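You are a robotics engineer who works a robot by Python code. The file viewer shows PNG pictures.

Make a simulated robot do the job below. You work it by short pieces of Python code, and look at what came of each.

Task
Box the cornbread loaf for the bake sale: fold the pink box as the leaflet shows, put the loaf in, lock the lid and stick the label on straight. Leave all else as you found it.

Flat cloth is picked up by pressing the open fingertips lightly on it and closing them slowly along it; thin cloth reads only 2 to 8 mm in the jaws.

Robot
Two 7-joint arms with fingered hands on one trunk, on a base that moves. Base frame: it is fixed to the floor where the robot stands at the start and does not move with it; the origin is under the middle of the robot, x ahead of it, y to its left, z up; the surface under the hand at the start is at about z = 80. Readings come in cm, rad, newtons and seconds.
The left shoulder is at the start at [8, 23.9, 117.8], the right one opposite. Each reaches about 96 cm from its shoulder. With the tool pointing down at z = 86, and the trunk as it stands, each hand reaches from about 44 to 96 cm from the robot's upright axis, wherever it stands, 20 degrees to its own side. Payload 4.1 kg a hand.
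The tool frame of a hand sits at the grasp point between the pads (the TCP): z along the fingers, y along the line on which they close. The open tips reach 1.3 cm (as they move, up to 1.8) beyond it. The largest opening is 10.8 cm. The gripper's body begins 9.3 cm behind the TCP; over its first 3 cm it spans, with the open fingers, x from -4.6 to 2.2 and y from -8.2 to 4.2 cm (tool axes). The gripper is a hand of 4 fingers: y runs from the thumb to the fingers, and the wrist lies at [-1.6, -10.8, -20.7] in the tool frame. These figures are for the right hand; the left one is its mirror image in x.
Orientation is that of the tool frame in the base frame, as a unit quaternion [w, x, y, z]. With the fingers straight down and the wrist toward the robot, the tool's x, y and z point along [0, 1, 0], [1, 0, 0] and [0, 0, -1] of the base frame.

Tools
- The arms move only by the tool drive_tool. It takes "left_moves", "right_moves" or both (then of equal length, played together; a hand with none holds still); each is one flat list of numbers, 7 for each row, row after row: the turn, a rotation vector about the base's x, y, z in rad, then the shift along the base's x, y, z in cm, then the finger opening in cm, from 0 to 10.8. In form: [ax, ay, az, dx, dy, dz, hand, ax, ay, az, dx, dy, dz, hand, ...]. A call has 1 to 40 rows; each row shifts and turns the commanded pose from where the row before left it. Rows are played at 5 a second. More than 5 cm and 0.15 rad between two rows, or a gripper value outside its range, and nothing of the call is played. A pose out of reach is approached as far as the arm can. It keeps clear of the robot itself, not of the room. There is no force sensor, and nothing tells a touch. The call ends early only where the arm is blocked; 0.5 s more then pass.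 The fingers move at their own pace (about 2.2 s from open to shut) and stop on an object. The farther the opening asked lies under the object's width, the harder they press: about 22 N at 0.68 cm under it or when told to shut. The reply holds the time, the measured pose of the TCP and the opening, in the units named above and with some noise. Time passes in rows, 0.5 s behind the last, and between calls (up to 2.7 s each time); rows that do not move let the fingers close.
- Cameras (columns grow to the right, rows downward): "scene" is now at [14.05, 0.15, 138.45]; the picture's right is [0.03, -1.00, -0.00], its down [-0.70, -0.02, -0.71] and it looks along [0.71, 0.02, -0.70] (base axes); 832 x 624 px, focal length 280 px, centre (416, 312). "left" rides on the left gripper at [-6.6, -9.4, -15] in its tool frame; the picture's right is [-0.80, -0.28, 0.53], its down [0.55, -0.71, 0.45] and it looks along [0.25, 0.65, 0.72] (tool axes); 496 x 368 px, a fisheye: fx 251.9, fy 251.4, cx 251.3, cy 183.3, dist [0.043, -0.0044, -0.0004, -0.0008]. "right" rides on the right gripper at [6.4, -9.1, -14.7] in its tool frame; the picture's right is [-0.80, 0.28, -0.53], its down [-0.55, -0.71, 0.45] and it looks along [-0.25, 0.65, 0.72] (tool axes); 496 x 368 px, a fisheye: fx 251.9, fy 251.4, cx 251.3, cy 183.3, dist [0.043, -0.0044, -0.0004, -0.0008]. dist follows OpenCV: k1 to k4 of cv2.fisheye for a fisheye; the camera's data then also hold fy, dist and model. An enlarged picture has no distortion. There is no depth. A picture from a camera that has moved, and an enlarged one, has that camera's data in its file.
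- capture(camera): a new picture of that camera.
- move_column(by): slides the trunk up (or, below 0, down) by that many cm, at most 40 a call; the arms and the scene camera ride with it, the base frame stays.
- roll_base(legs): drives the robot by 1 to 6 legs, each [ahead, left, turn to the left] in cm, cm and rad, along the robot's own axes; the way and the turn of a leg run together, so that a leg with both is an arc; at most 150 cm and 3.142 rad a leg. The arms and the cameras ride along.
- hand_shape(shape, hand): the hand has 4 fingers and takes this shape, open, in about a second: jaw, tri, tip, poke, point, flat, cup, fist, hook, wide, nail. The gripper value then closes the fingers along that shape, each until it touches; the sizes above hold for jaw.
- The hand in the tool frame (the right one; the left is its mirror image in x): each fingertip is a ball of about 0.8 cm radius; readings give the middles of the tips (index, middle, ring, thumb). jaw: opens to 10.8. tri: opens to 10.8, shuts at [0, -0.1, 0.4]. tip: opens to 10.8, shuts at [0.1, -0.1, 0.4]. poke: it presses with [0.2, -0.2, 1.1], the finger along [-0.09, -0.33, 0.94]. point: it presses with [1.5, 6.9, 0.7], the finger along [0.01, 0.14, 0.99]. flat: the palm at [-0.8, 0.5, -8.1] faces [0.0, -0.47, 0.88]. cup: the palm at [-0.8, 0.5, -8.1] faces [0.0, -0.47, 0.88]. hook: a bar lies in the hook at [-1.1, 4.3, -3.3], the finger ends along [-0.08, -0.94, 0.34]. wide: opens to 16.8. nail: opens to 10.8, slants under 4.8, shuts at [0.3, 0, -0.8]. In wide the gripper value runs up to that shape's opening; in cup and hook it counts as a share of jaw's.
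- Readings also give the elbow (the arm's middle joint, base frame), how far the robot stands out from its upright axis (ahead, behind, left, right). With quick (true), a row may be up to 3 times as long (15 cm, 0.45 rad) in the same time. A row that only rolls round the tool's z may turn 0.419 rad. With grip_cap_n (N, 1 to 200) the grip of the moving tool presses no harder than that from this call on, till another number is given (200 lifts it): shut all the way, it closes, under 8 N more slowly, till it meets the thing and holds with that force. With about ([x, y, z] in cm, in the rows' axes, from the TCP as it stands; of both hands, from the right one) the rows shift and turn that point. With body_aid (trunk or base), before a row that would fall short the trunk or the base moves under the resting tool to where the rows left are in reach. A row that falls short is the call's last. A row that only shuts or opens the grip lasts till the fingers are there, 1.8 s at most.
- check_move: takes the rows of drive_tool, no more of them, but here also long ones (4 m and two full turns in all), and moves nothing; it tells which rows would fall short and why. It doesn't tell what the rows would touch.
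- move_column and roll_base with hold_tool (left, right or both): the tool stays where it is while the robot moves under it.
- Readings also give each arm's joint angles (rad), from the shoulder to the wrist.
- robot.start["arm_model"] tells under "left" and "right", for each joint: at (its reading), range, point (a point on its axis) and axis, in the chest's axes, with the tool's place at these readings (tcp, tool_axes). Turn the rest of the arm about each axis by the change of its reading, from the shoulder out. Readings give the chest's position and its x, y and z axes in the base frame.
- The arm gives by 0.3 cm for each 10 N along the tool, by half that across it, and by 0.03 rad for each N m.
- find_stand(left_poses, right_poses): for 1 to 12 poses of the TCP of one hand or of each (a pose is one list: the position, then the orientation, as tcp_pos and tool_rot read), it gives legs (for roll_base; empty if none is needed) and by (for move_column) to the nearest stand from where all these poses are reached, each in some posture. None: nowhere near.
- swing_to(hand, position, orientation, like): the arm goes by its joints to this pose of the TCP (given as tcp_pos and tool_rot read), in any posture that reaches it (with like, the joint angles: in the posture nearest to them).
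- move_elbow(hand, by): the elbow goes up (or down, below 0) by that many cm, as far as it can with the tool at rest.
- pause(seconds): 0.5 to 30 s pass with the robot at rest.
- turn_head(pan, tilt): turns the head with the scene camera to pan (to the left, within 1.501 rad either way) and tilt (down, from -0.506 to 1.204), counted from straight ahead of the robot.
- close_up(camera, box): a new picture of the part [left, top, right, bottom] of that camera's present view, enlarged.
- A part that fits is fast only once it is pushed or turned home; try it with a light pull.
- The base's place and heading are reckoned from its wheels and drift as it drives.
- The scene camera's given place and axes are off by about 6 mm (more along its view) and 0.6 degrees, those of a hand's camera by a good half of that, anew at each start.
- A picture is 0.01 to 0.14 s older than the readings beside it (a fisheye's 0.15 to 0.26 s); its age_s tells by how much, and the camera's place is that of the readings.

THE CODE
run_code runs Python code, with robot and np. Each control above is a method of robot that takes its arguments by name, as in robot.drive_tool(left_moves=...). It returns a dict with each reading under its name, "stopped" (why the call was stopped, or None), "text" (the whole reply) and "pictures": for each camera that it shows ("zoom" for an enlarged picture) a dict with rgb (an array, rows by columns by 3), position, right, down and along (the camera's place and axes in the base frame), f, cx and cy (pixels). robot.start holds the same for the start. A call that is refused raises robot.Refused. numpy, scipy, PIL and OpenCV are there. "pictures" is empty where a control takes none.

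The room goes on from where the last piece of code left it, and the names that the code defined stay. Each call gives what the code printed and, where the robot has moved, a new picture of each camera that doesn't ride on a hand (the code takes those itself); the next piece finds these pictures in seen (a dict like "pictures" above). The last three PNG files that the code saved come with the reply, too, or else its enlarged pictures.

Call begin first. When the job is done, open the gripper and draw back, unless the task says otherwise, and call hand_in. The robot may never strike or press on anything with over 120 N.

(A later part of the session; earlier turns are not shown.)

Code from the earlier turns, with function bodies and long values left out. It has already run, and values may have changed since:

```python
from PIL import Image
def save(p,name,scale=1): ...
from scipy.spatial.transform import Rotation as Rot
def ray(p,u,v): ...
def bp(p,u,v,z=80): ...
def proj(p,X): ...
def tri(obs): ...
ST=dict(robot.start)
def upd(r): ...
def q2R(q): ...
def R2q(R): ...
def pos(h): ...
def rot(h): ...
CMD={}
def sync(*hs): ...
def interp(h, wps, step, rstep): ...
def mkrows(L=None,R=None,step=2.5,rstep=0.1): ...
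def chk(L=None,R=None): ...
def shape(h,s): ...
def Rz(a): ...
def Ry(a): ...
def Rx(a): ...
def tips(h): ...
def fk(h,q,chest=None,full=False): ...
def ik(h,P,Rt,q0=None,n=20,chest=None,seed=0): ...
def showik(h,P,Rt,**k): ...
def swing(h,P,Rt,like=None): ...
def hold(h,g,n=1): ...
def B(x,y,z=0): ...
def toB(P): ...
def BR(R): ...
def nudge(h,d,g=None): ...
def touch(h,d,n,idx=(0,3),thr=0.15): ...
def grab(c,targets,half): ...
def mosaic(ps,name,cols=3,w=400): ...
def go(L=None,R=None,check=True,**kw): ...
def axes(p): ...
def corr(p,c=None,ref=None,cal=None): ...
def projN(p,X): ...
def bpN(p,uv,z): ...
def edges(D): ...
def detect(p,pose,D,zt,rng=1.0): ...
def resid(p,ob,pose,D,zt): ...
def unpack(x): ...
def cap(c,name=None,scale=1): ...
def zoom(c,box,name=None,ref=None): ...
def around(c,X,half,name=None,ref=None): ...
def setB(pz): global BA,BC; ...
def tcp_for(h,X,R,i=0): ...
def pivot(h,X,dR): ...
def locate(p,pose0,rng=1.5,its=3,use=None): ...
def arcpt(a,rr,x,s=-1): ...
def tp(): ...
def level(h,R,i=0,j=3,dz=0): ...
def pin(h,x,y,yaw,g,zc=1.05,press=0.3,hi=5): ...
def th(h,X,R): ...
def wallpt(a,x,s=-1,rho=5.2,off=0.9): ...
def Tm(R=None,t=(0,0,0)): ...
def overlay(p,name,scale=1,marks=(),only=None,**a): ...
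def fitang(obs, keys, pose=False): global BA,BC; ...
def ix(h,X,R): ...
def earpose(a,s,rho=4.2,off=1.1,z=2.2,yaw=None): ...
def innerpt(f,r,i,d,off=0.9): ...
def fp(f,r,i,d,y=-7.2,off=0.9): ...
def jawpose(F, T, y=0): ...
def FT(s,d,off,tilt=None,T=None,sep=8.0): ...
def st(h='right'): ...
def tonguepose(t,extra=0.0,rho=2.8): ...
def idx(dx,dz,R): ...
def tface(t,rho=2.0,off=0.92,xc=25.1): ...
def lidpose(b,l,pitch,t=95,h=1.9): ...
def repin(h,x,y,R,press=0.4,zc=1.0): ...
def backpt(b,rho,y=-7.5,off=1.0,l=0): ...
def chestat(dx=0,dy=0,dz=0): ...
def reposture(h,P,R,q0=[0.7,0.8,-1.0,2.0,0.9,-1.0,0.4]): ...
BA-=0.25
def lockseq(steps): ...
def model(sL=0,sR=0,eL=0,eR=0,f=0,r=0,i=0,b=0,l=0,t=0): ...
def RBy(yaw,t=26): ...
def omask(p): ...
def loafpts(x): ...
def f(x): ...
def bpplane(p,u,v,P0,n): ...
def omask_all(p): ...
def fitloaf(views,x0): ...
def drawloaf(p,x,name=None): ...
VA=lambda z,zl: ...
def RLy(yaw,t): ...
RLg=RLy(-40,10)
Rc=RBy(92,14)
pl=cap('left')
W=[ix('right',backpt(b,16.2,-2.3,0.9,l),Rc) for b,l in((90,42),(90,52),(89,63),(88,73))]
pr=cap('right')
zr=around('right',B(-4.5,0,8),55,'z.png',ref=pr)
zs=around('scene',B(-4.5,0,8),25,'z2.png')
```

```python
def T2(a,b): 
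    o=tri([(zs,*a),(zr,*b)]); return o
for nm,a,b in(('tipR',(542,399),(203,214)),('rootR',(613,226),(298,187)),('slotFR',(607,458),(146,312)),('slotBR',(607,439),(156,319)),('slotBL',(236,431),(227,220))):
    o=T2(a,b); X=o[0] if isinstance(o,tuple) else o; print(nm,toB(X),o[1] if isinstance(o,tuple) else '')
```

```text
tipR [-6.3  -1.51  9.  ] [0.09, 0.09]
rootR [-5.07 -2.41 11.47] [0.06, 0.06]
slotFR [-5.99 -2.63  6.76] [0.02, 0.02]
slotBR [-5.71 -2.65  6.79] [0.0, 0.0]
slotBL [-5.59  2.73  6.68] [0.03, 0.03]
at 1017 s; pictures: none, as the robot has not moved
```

```python
def mv(h,d,step=0.4): return go(**{h[0].upper():[(CMD[h][0]+Rz(BA).apply(d),None)]},step=step,quiet=True)
mv('right',[-0.15,0,-1.2])
go(L=[ix('left',B(-8.4,0.3,7.9),RLg),ix('left',B(-7.9,0.1,7.9),RLg)],step=1,quiet=True)
st('left'); st('right')
def look(hr=32,hs=25):
    global zr,zs,pr
    pr=cap('right'); zr=around('right',B(-5.6,-0.5,7.6),hr,None,ref=pr); zs=around('scene',B(-5,0,7.5),hs)
    im=Image.new('RGB',(624+832,624)); im.paste(Image.fromarray(zr['rgb']).resize((624,624),Image.LANCZOS),(832,0)); im.paste(Image.fromarray(zs['rgb']),(0,0)); im.save('a.png')
def T3(a,b):
    k=zr['rgb'].shape[0]/624; X,e=tri([(zs,*a),(zr,(b[0]-832+.5)*k-.5,(b[1]+.5)*k-.5)]); return toB(X),e[0]
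look()
```

```text
[array([-7.77,  0.19,  7.86]), array([-10.38,   2.82,  10.07])] err [ 0.13  0.09 -0.04] 10.38
[array([-2.13, -2.24,  9.71]), array([-1.55, -6.23, 11.72])] err [-0.08 -0.04 -0.  ] 0.0
at 1020 s; pictures: scene, a.png
```

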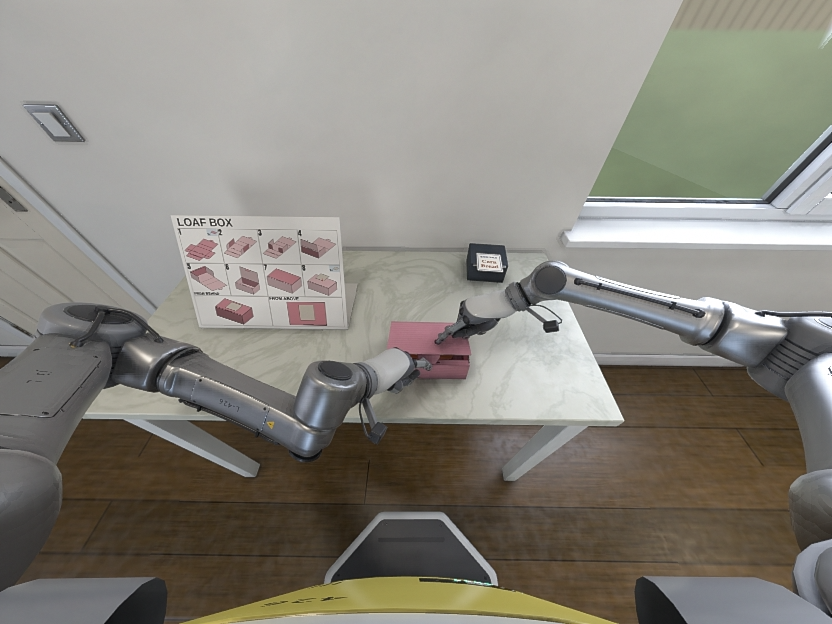

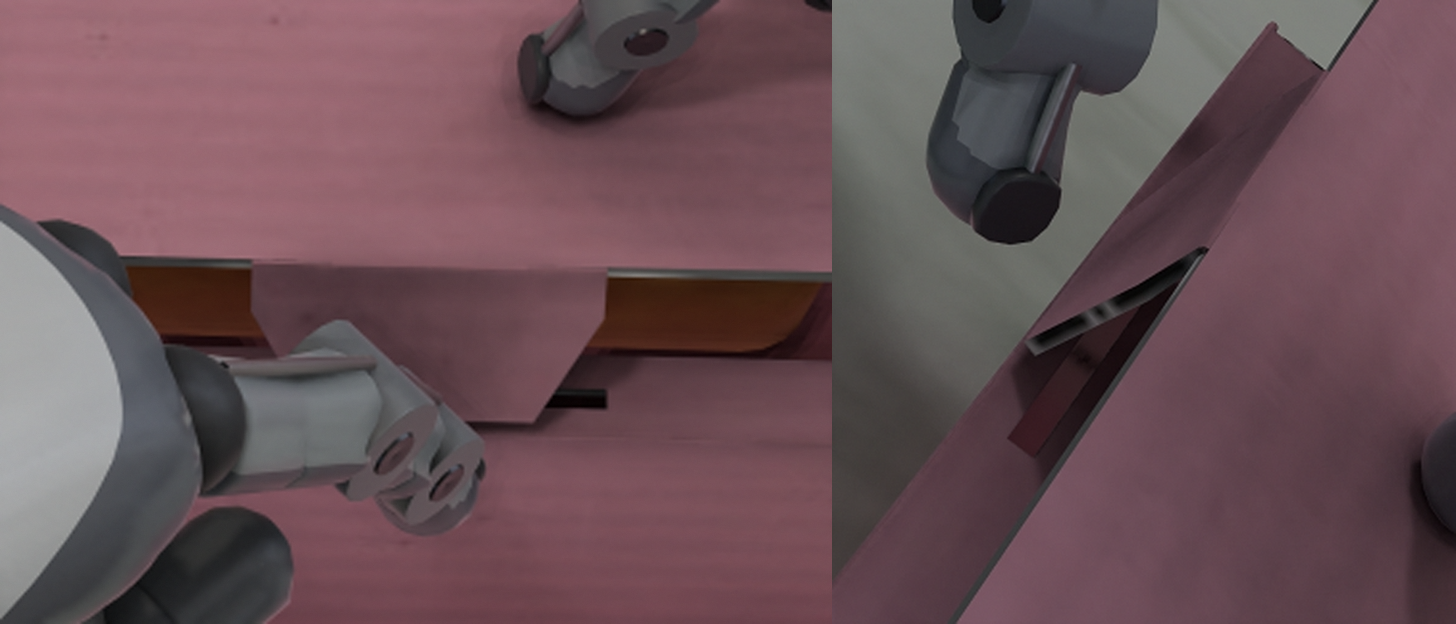

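```python
print('tip',T3((533,422),(1027,342)),'root',T3((607,268),(1203,247)),'slotF',T3((607,408),(1008,437)),'slotB',T3((607,390),(1033,457)))
mv('left',[0.5,0,0]); mv('left',[0.4,0,0]); st('left')
look()
```

```text
tip (array([-6.54, -1.53,  7.13]), 0.07) root (array([-5.7 , -2.45,  9.81]), 0.12) slotF (array([-6.13, -2.65,  6.81]), 0.08) slotB (array([-5.81, -2.66,  6.8 ]), 0.08)
[array([-6.9 ,  0.18,  7.86]), array([-9.51,  2.82, 10.07])] err [ 0.1   0.08 -0.05] 10.38
at 1021 s; pictures: scene, a.png
```

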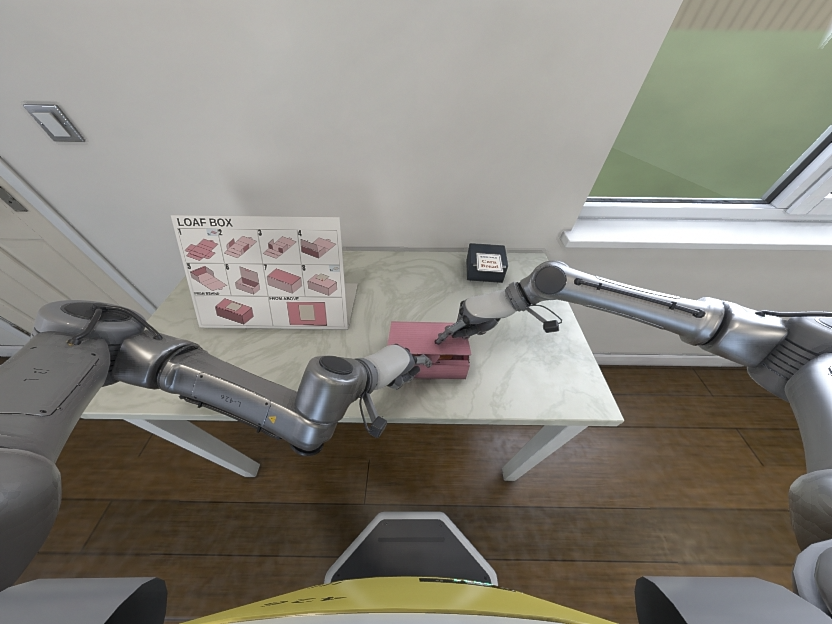

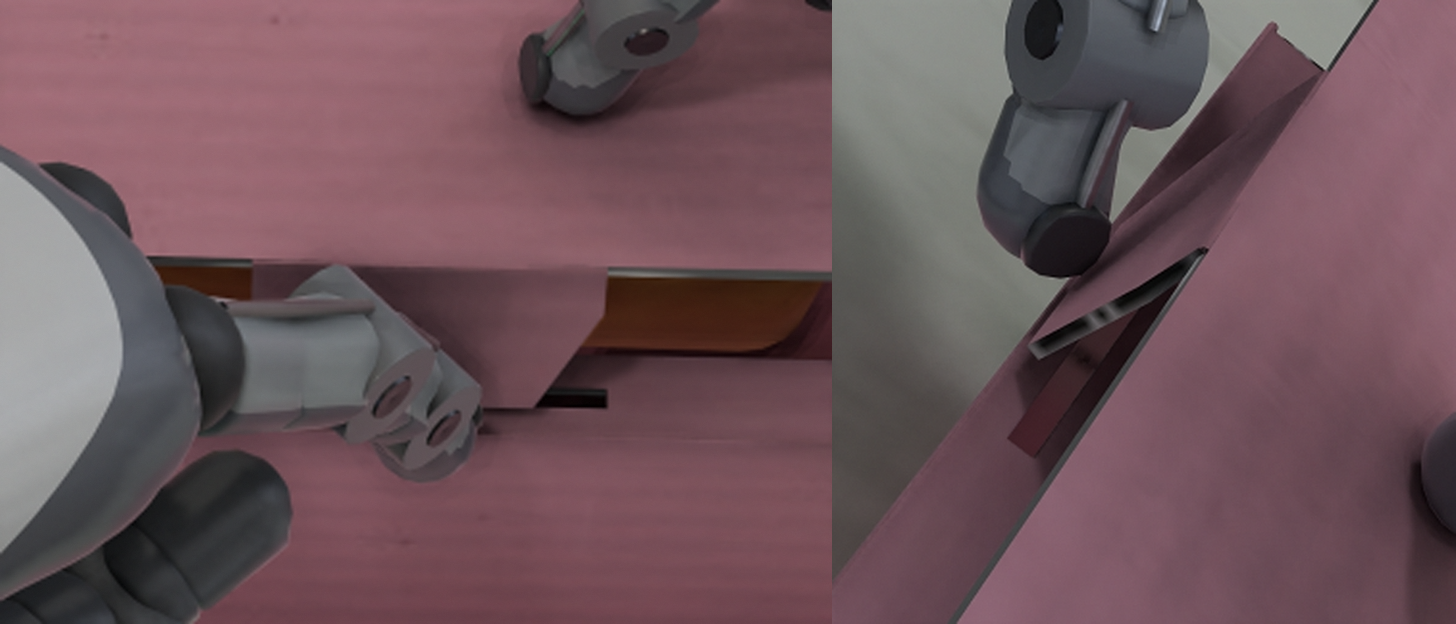

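```python
upd(robot.pause(seconds=0.6)); st('left'); look()
```

```text
[array([-6.9 ,  0.19,  7.87]), array([-9.51,  2.83, 10.08])] err [ 0.1   0.09 -0.04] 10.38
at 1022 s; pictures: scene, a.png
```

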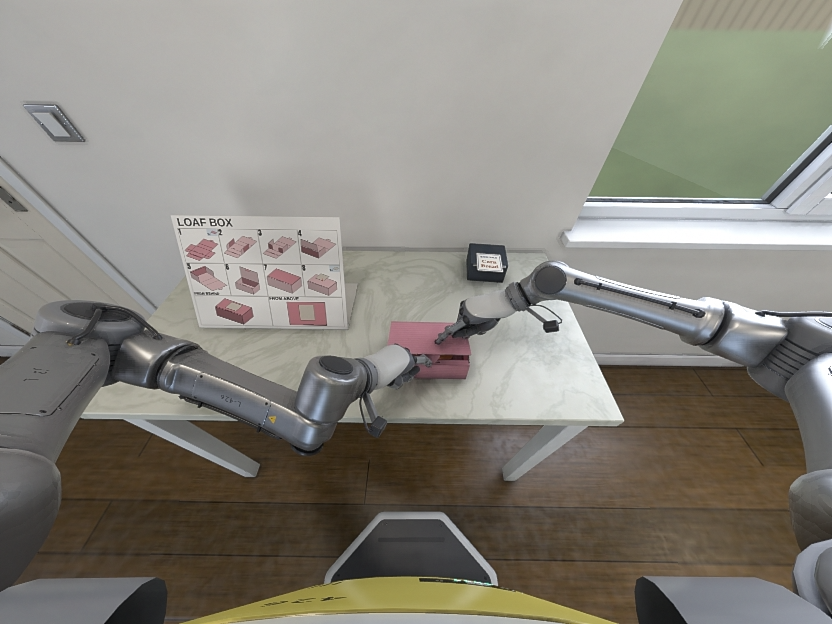

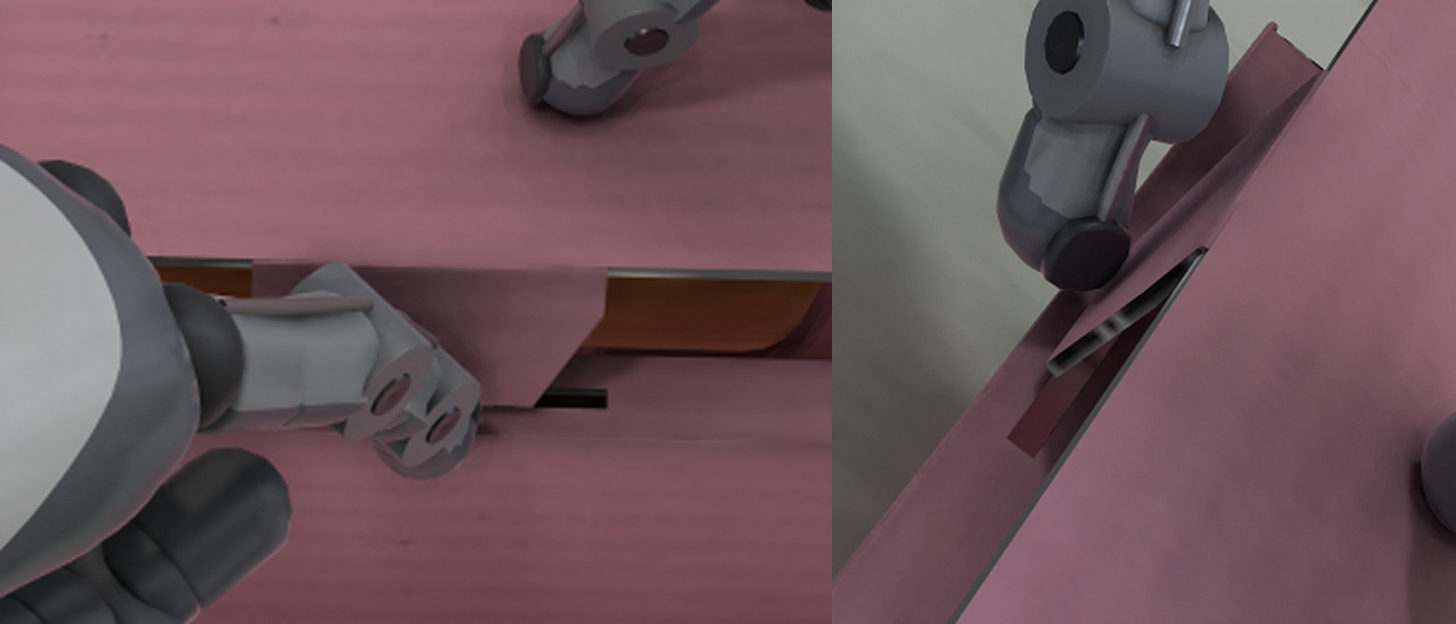

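```python
print('tip',T3((535,406),(1047,364)))
mv('left',[0.2,0,0]); upd(robot.pause(seconds=0.6)); st('left'); look()
```

```text
tip (array([-6.24, -1.58,  7.08]), 0.07)
[array([-6.78,  0.27,  7.65]), array([-9.38,  2.91,  9.86])] err [ 0.02  0.17 -0.26] 10.38
at 1023 s; pictures: scene, a.png
```

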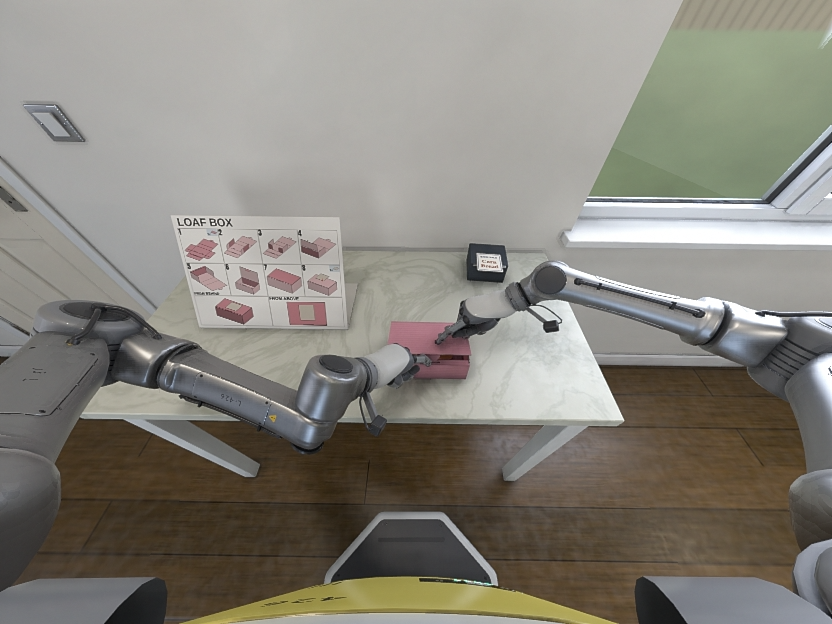

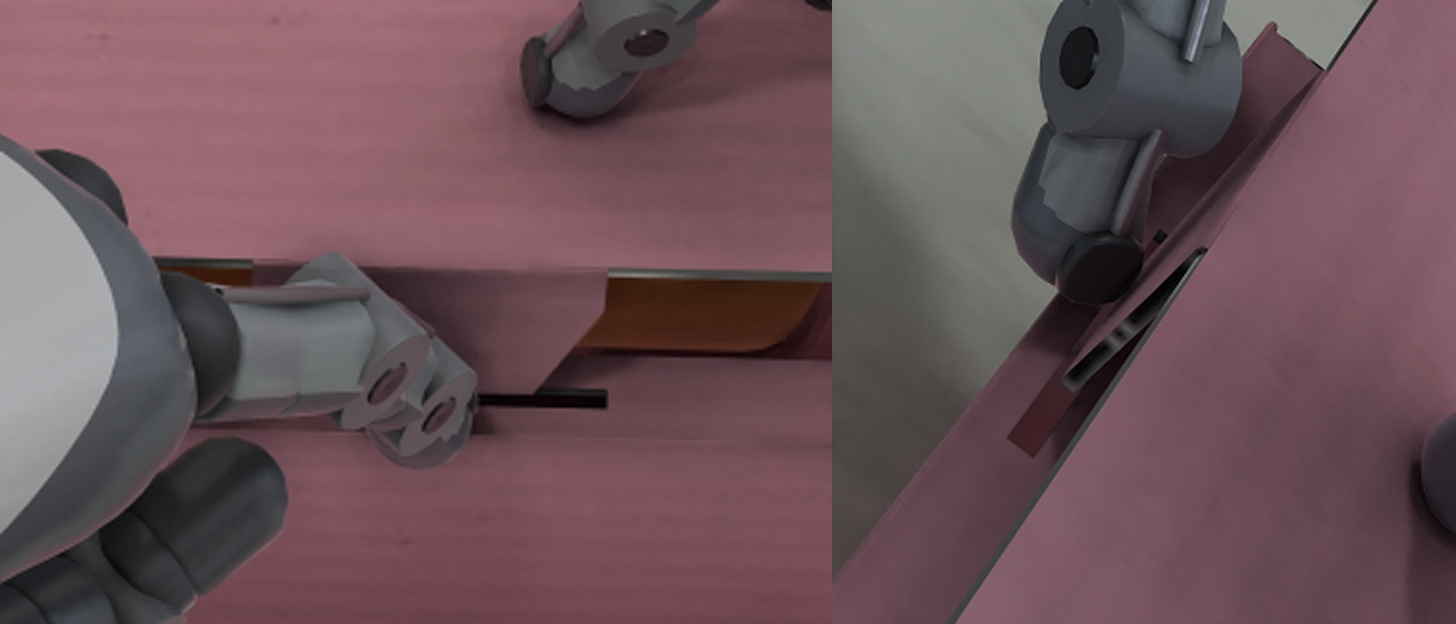

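```python
print('tip',T3((535,394),(1062,380)))
mv('right',[-0.05,0,-0.5],step=0.2); upd(robot.pause(seconds=0.6)); st('right'); st('left'); look()
```

```text
tip (array([-6.01, -1.58,  7.03]), 0.06)
[array([-1.98, -2.25,  9.  ]), array([-1.41, -6.18, 11.08])] err [ 0.12  0.01 -0.14] 0.02
[array([-6.79,  0.27,  7.65]), array([-9.39,  2.91,  9.86])] err [ 0.01  0.17 -0.26] 10.38
at 1025 s; pictures: scene, a.png
```

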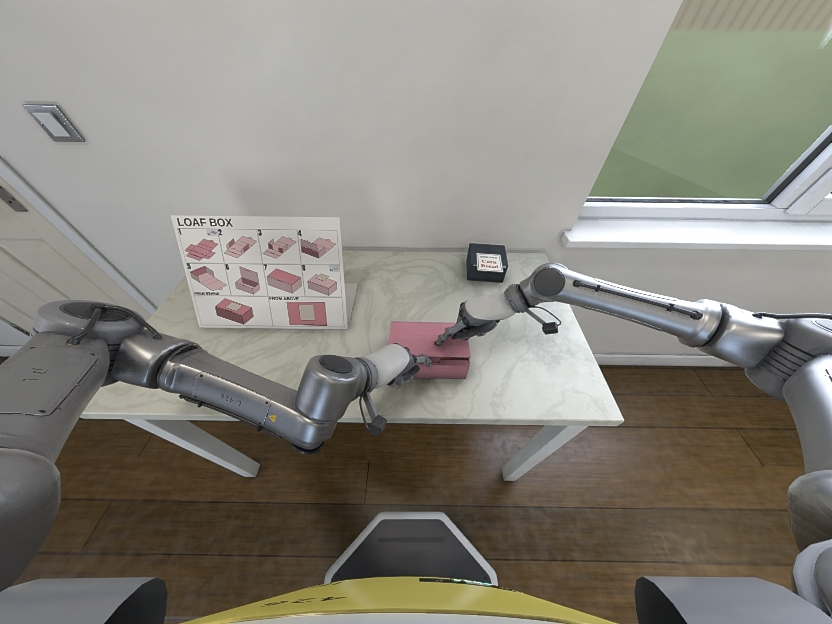

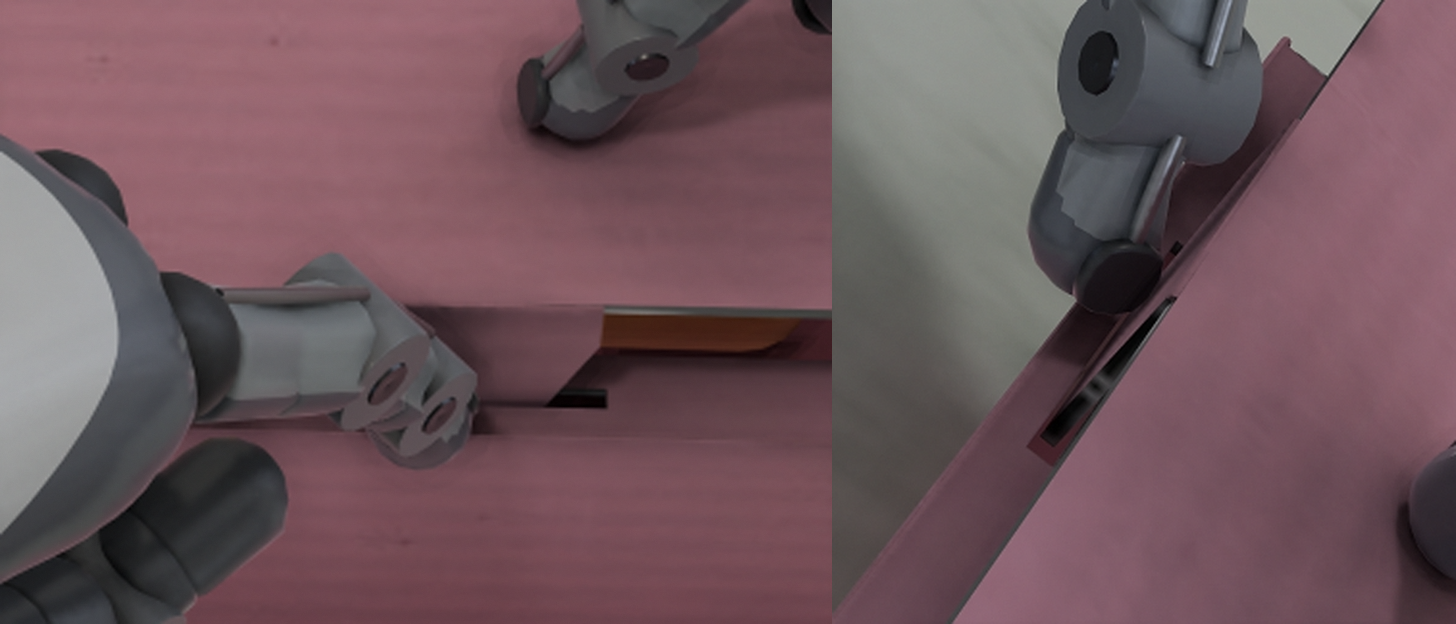

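```python
mv('right',[0,0,-0.25],step=0.2)
go(L=[ix('left',B(-9.5,1.5,8),RLg),ix('left',B(-11,9,9),RLg)],step=1,quiet=True)
mv('right',[0,0,-0.5],step=0.2); upd(robot.pause(seconds=0.6)); st('right'); look()
```

```text
[array([-2.14, -2.07,  8.29]), array([-1.65, -6.  , 10.31])] err [-0.12  0.19 -0.16] 0.02
at 1030 s; pictures: scene, a.png
```

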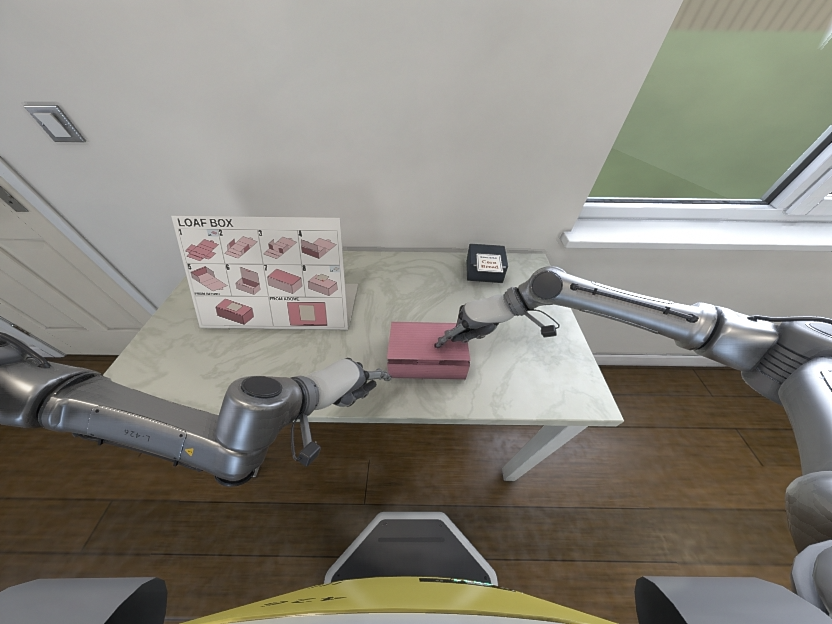

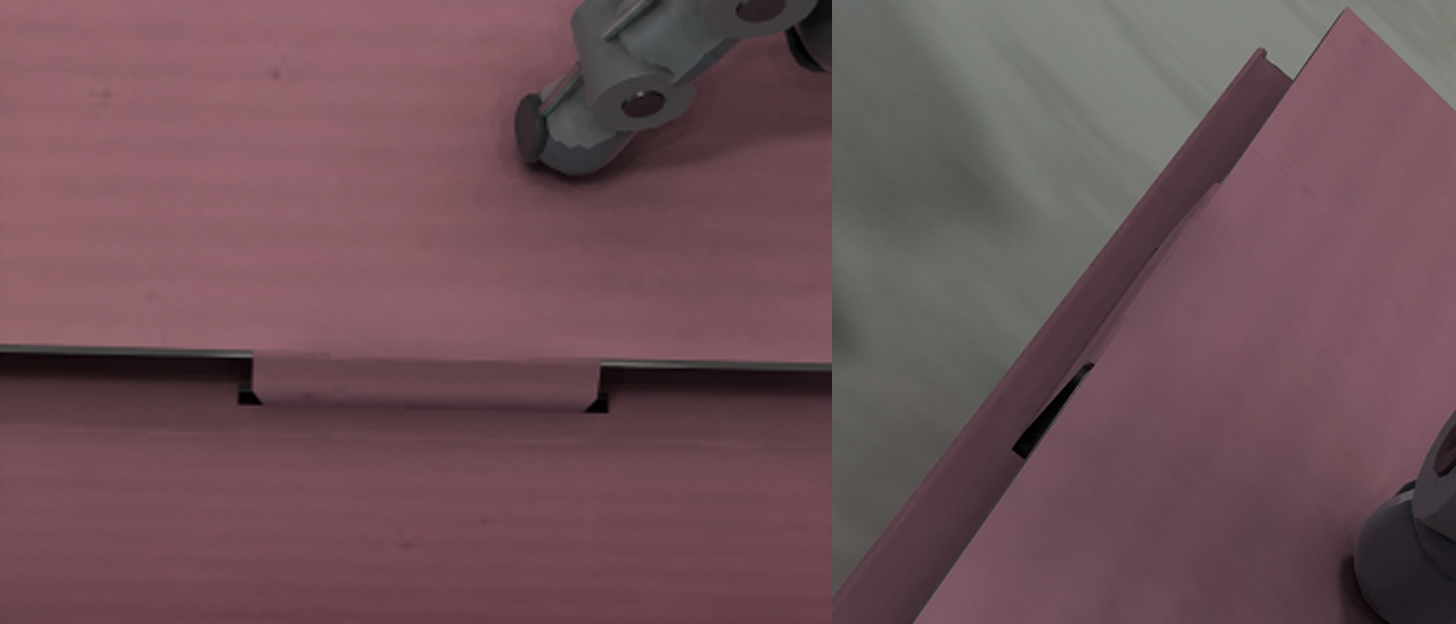

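```python
touch('right',[0,0,-0.2],7,idx=(0,),thr=0.3)
upd(robot.pause(seconds=0.6)); st('right'); look()
```

```text
cmd [-0.32 -8.73  6.59] lag -0.06 tips give [0.05] tips [array([-2.01, -2.05,  8.08])]
cmd [-0.32 -8.73  6.39] lag 0.11 tips give [0.08] tips [array([-2.16, -2.27,  8.08])]
cmd [-0.32 -8.73  6.19] lag 0.09 tips give [0.03] tips [array([-2.17, -2.22,  7.81])]
cmd [-0.32 -8.73  5.99] lag 0.37 tips give [-0.04] tips [array([-2.07, -2.13,  7.88])]
[array([-2.06, -2.12,  7.88]), array([-1.53, -6.12,  9.9 ])] err [-0.01  0.1   0.21] 0.03
at 1033 s; pictures: scene, a.png
```

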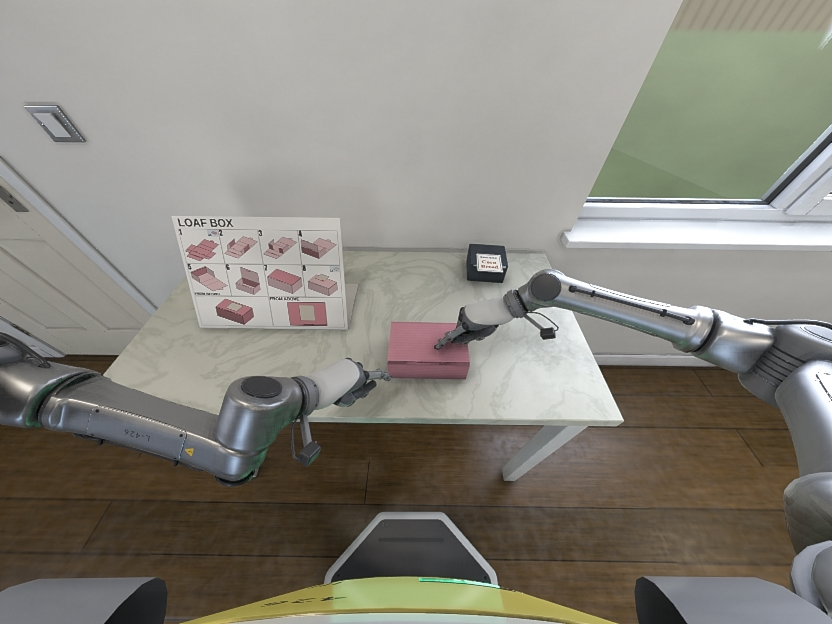

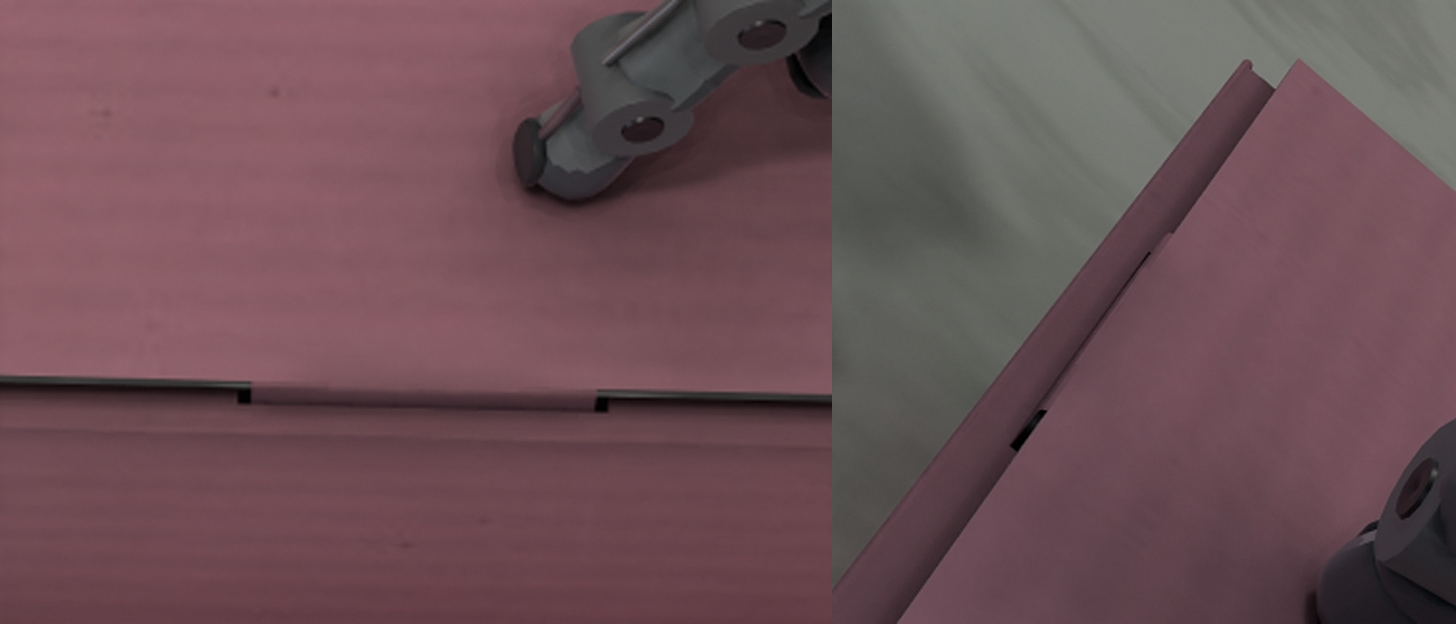

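```python
ims=[around('scene',B(-5.5,0,7),18)]
for k in range(3):
    nudge('right',[0,0,-0.15]); upd(robot.pause(seconds=0.5)); st('right'); ims.append(around('scene',B(-5.5,0,7),18))
mosaic(ims,'a.png',cols=2,w=650)
```

```text
[array([-2.04, -2.18,  7.55]), array([-1.51, -6.18,  9.56])] err [0.   0.04 0.01] 0.03
[array([-2.17, -2.11,  7.61]), array([-1.57, -6.16,  9.53])] err [-0.05  0.07  0.13] 10.37
[array([-2.17, -2.15,  7.47]), array([-1.57, -6.17,  9.51])] err [-0.04  0.07  0.26] 0.01
at 1037 s; pictures: scene, a.png
```

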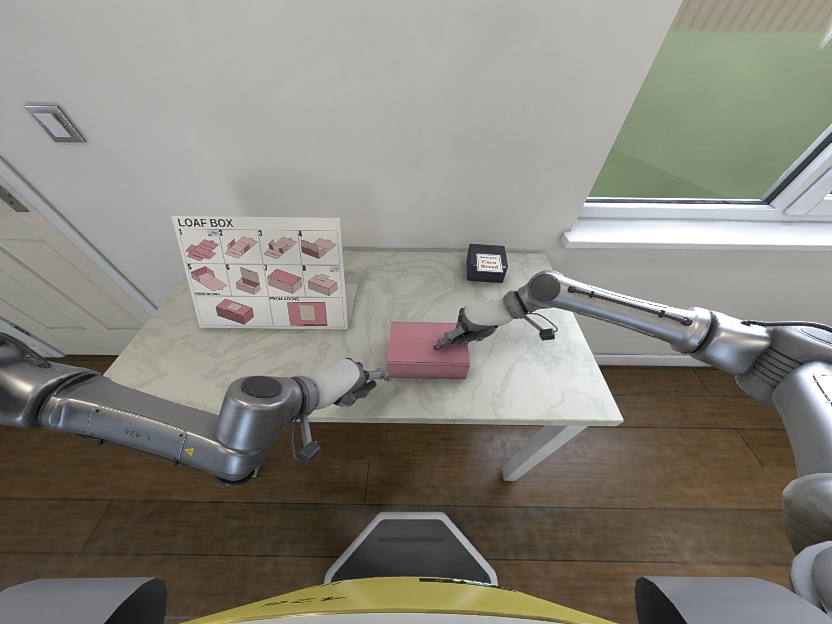

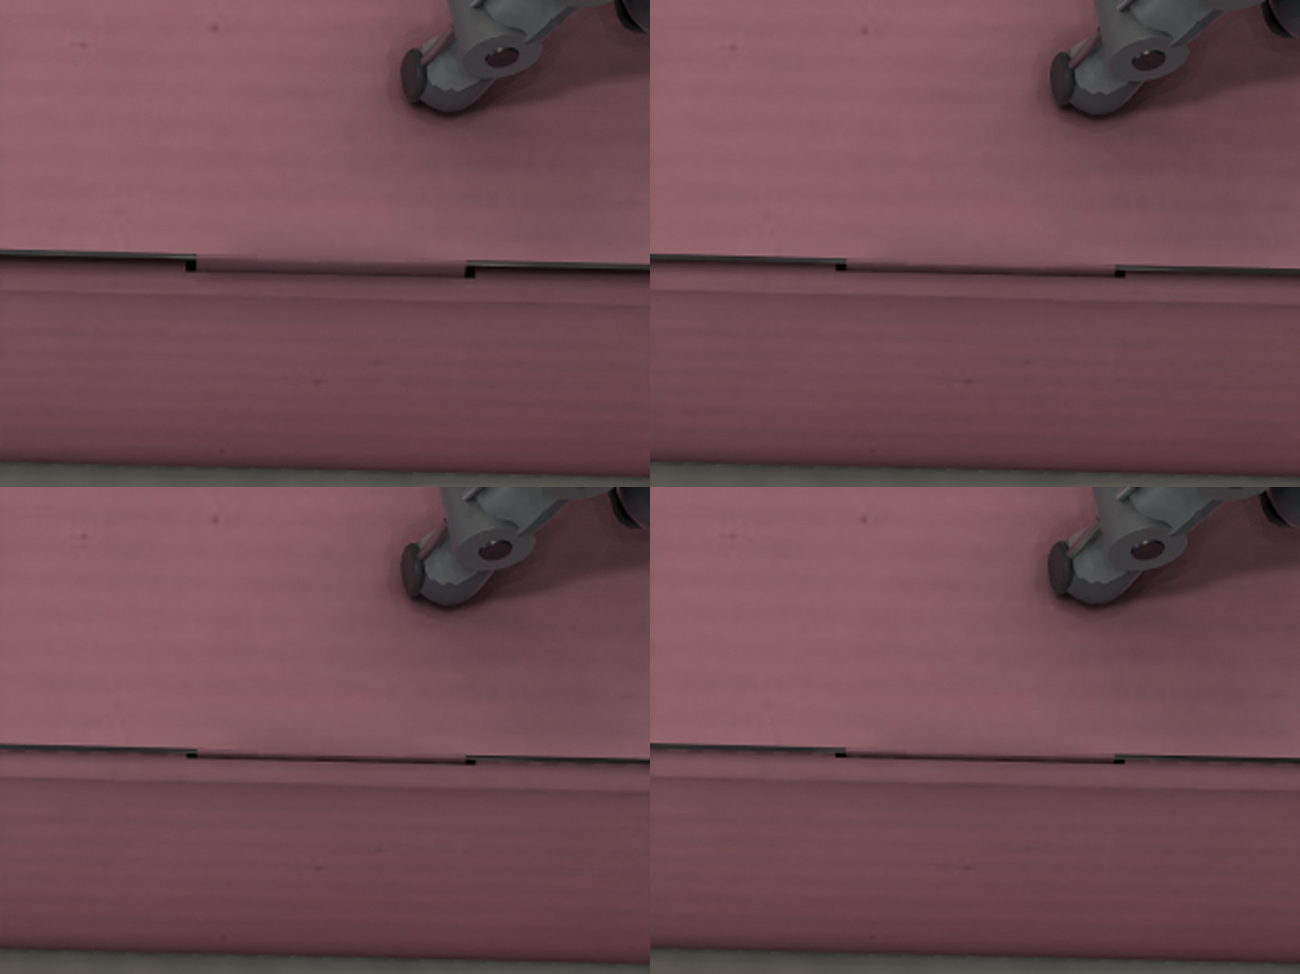

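```python
upd(robot.pause(seconds=25))
ims=[around('scene',B(-5.5,0,7),18)]
mv('right',[0,0,1.2],step=0.3); mv('right',[0,-3,5],step=2)
upd(robot.pause(seconds=1)); ims.append(around('scene',B(-5.5,0,7),18))
upd(robot.pause(seconds=30)); ims.append(around('scene',B(-5.5,0,7),18))
upd(robot.pause(seconds=30)); ims.append(around('scene',B(-5.5,0,7),18))
mosaic(ims,'a.png',cols=2,w=650)
pr=cap('right'); save(pr,'r.png')
```

```text
at 1125 s; pictures: scene, a.png, r.png
```

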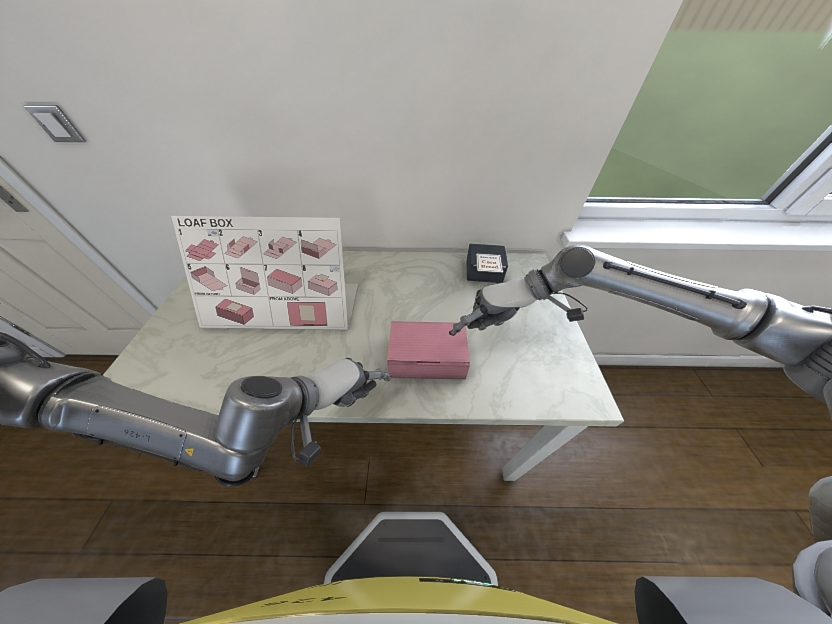

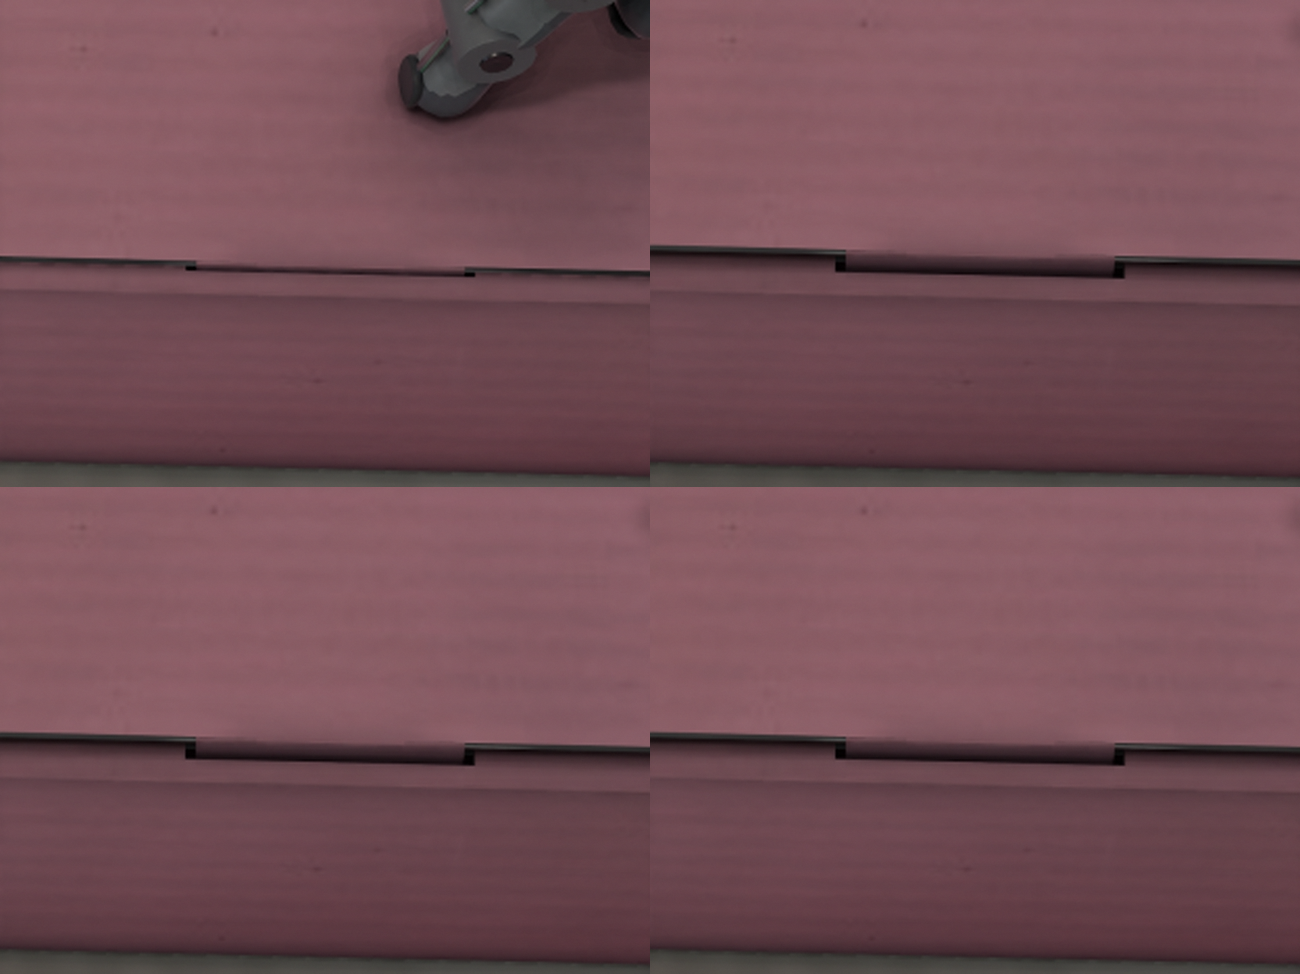

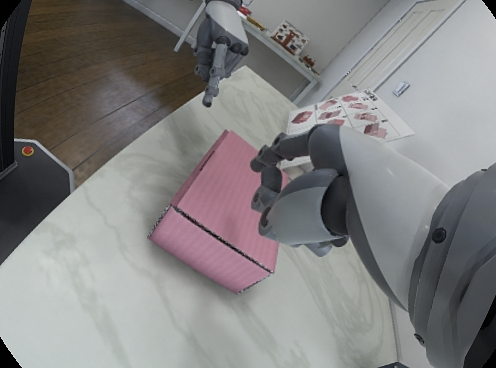

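```python
p=cap('scene')
a=zoom('scene',[285,228,350,277],None,ref=p); b=zoom('scene',[270,288,335,337],None,ref=p); c=zoom('scene',[200,285,265,334],None,ref=p)
d=around('scene',np.array([110,-59,85]),35)
mosaic([a,b,c,d],'a.png',cols=2,w=700); Zlab2=d; save(d,'z.png')
```

```text
at 1125 s; pictures: a.png, z.png
```

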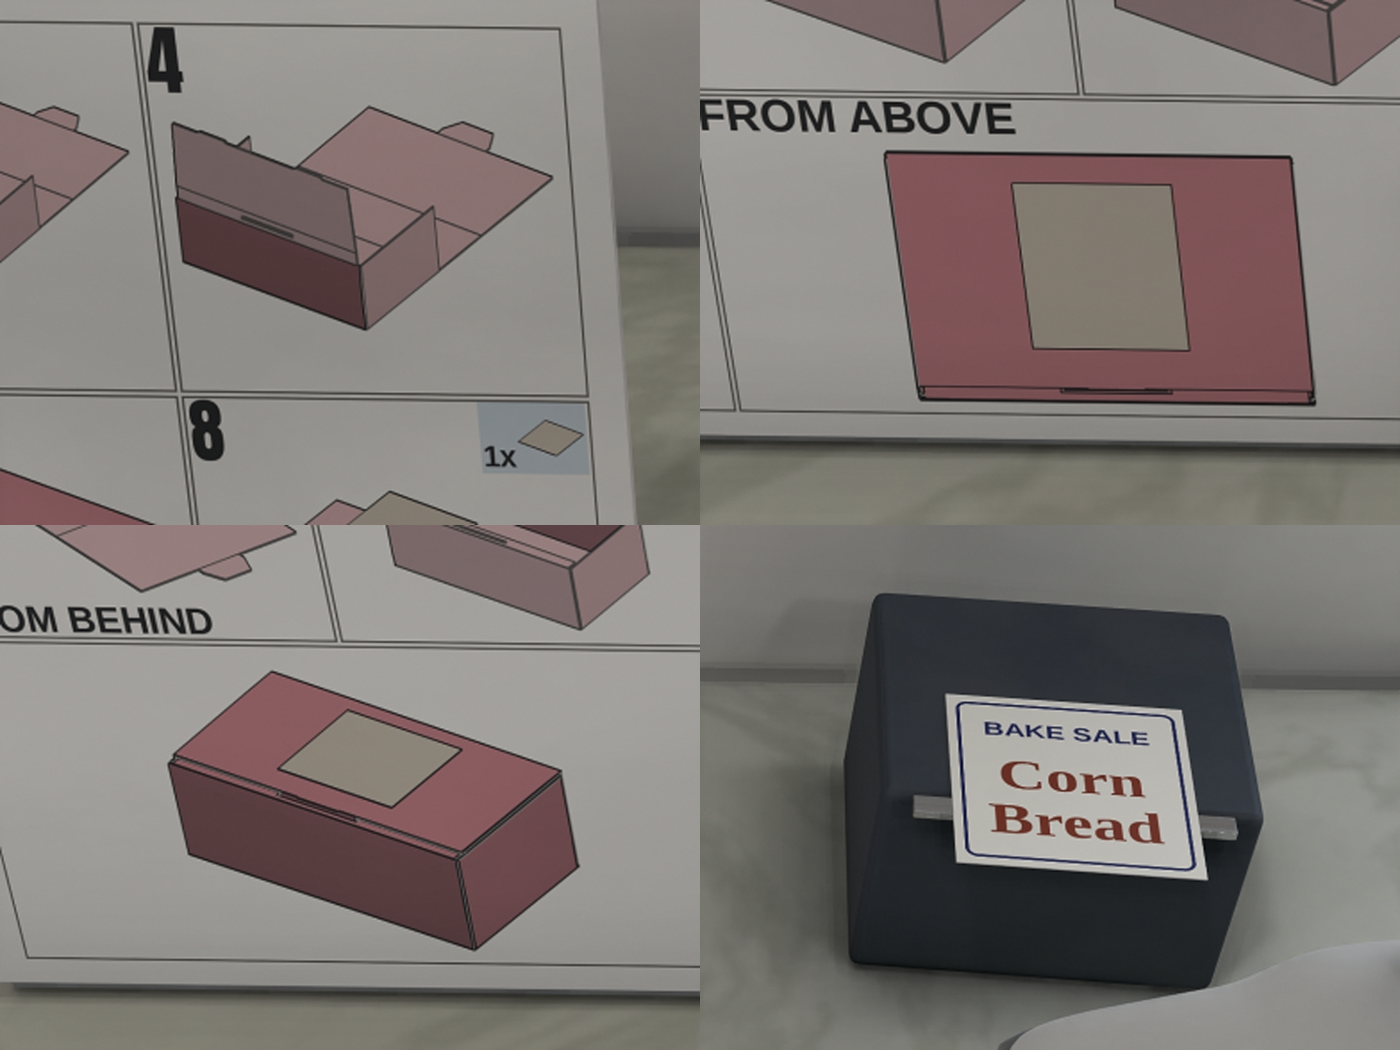

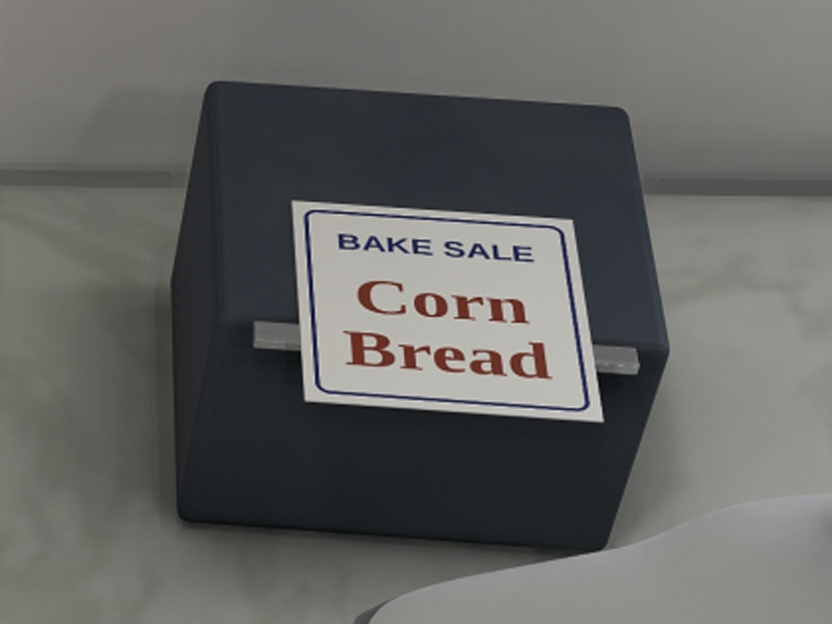

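```python
d=Zlab2
print('bottom',bp(d,182,521,80),bp(d,604,549,80))
for h in(87.5,88,88.5,89):
    print(h,'top front',bp(d,222,322,h).round(1),bp(d,665,350,h).round(1),'label',[bp(d,*q,h).round(1)[:2] for q in((291,200),(573,220),(604,422),(304,401))])
def RU(yaw,pitch=0): # palm up: tool z forward, tool y down; pitch>0 = fingers down
    return Rz(yaw)*Ry(pitch)*Rot.from_matrix(np.array([[0,-1,0],[0,0,-1],[1,0,0]],float).T)
for dx,dy,dz in((0,0,0),(8,0,0),(8,0,-6),(12,-5,0)):
    print('--',dx,dy,dz); ch=chestat(dx,dy,dz)
    showik('right',[104,-59,88.3],RU(-2),chest=ch); print()
    showik('right',B(-3,0,9.5),RU(3,18),chest=ch)
```

```text
bottom [106.76 -52.93  80.  ] [106.34 -64.66  80.  ]
87.5 top front [106.3 -52.8  87.5] [105.9 -64.4  87.5] label [array([111.7, -55.1]), array([111.3, -62.8]), array([102.9, -62.3]), array([103.2, -54.7])]
88 top front [105.7 -52.7  88. ] [105.3 -64.1  88. ] label [array([111., -55.]), array([110.6, -62.5]), array([102.3, -62.1]), array([102.6, -54.6])]
88.5 top front [105.  -52.6  88.5] [104.6 -63.9  88.5] label [array([110.3, -54.8]), array([109.9, -62.3]), array([101.7, -61.9]), array([102. , -54.4])]
89 top front [104.4 -52.5  89. ] [104.  -63.7  89. ] label [array([109.6, -54.7]), array([109.3, -62.1]), array([101.1, -61.7]), array([101.4, -54.3])]
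-- 0 0 0
   [ 0.86  0.73 -1.3   1.45  0.1  -0.91 -1.58] margin 1.06 elbow [ 60.17 -79.96 107.23]
   [ 0.72  0.64 -1.03  1.44  0.05 -0.94 -1.81] margin 1.04 elbow [ 57.59 -78.35 102.34]
   [ 1.19  0.78 -1.51  1.34 -2.72  0.81  1.54] margin 0.14 elbow [ 65.48 -78.11 117.73]
   [ 1.64 -0.31  2.37  1.33 -0.41 -0.57  1.6 ] margin 0.09 elbow [ 63.33 -40.54 120.69]

   [ 1.5   0.49 -1.77  2.05 -2.42  1.4   2.1 ] margin 0.45 elbow [ 69.97 -64.58 124.19]
   [ 1.26  0.57 -1.87  2.28  0.43 -1.58 -0.94] margin 0.24 elbow [ 67.76 -70.44 115.95]
   [ 0.62  0.43 -1.28  2.21  0.1  -1.85 -1.64] margin 0.16 elbow [ 54.56 -71.9   96.1 ]
   [ 0.44  0.3  -1.1   2.17 -0.06 -1.87 -1.91] margin 0.14 elbow [ 48.42 -68.66  91.14]
-- 8 0 0
   [ 0.56  0.7  -0.99  1.72 -0.05 -1.1  -1.8 ] margin 0.80 elbow [ 60.69 -81.68  99.85]
   [ 0.74  0.82 -1.27  1.73 -0.01 -1.08 -1.53] margin 0.78 elbow [ 64.41 -83.82 105.86]
   [ 1.09  0.89 -1.44  1.68 -2.85  1.02  1.62] margin 0.02 elbow [ 70.72 -82.47 116.57]
   [ 1.77 -0.34  2.57  1.67 -0.21 -0.76  1.29] margin 0.00 elbow [ 70.03 -38.12 123.87]

   [ 1.54  0.34 -1.84  2.2  -2.41  1.55  2.36] margin 0.31 elbow [ 77.95 -58.58 123.95]
   [ 0.03  0.03 -1.02  2.23 -0.5  -1.85 -2.34] margin 0.16 elbow [ 40.22 -60.57  86.04]
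   [-0.18 -0.15 -0.54  2.41  2.7   1.72  0.2 ] margin 0.11 elbow [ 33.55 -55.06  86.82]
   [ 1.13  0.48 -1.88  2.42  0.34 -1.83 -0.88] margin 0.10 elbow [ 74.09 -68.75 110.2 ]
-- 8 0 -6
   [ 0.61  0.74 -0.94  1.85  0.05 -1.22 -1.86] margin 0.67 elbow [ 62.02 -82.73  95.99]
   [ 0.86  0.9  -1.32  1.87  0.11 -1.15 -1.52] margin 0.65 elbow [ 66.14 -85.32 104.55]
   [ 1.18  0.96 -1.42  1.76 -2.73  1.06  1.57] margin 0.13 elbow [ 70.73 -83.73 114.42]
   [ 0.85  0.89 -0.95  1.77 -2.79  1.15  1.22] margin 0.07 elbow [ 66.55 -85.13 105.03]

   [ 1.7   0.37 -1.79  2.28 -2.26  1.52  2.39] margin 0.24 elbow [ 77.76 -58.06 124.58]
   [ 0.06 -0.13 -0.97  2.3  -0.58 -2.   -2.52] margin 0.01 elbow [ 41.16 -54.77  80.83]
   [-0.11 -0.26 -0.53  2.51  2.61  1.89  0.07] margin 0.00 elbow [ 36.15 -51.01  81.66]
-- 12 -5 0
   [ 0.48  0.56 -0.93  1.79 -0.15 -1.23 -1.88] margin 0.72 elbow [ 62.44 -82.86  95.61]
   [ 0.7   0.73 -1.27  1.82 -0.06 -1.24 -1.54] margin 0.69 elbow [ 68.06 -86.5  103.08]
   [ 1.24  0.79 -1.65  1.78 -2.85  1.17  1.84] margin 0.02 elbow [ 77.83 -83.04 119.22]

   [ 1.61  0.13 -1.83  2.13 -2.31  1.58  2.49] margin 0.38 elbow [ 80.36 -55.28 124.07]
   [-0.06 -0.1  -1.14  2.15 -0.66 -1.83 -2.34] margin 0.18 elbow [ 40.22 -60.87  86.49]
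   [-0.25 -0.2  -0.75  2.38  2.53  1.71  0.28] margin 0.13 elbow [ 34.85 -57.94  87.67]
at 1125 s; pictures: none, as the robot has not moved
```

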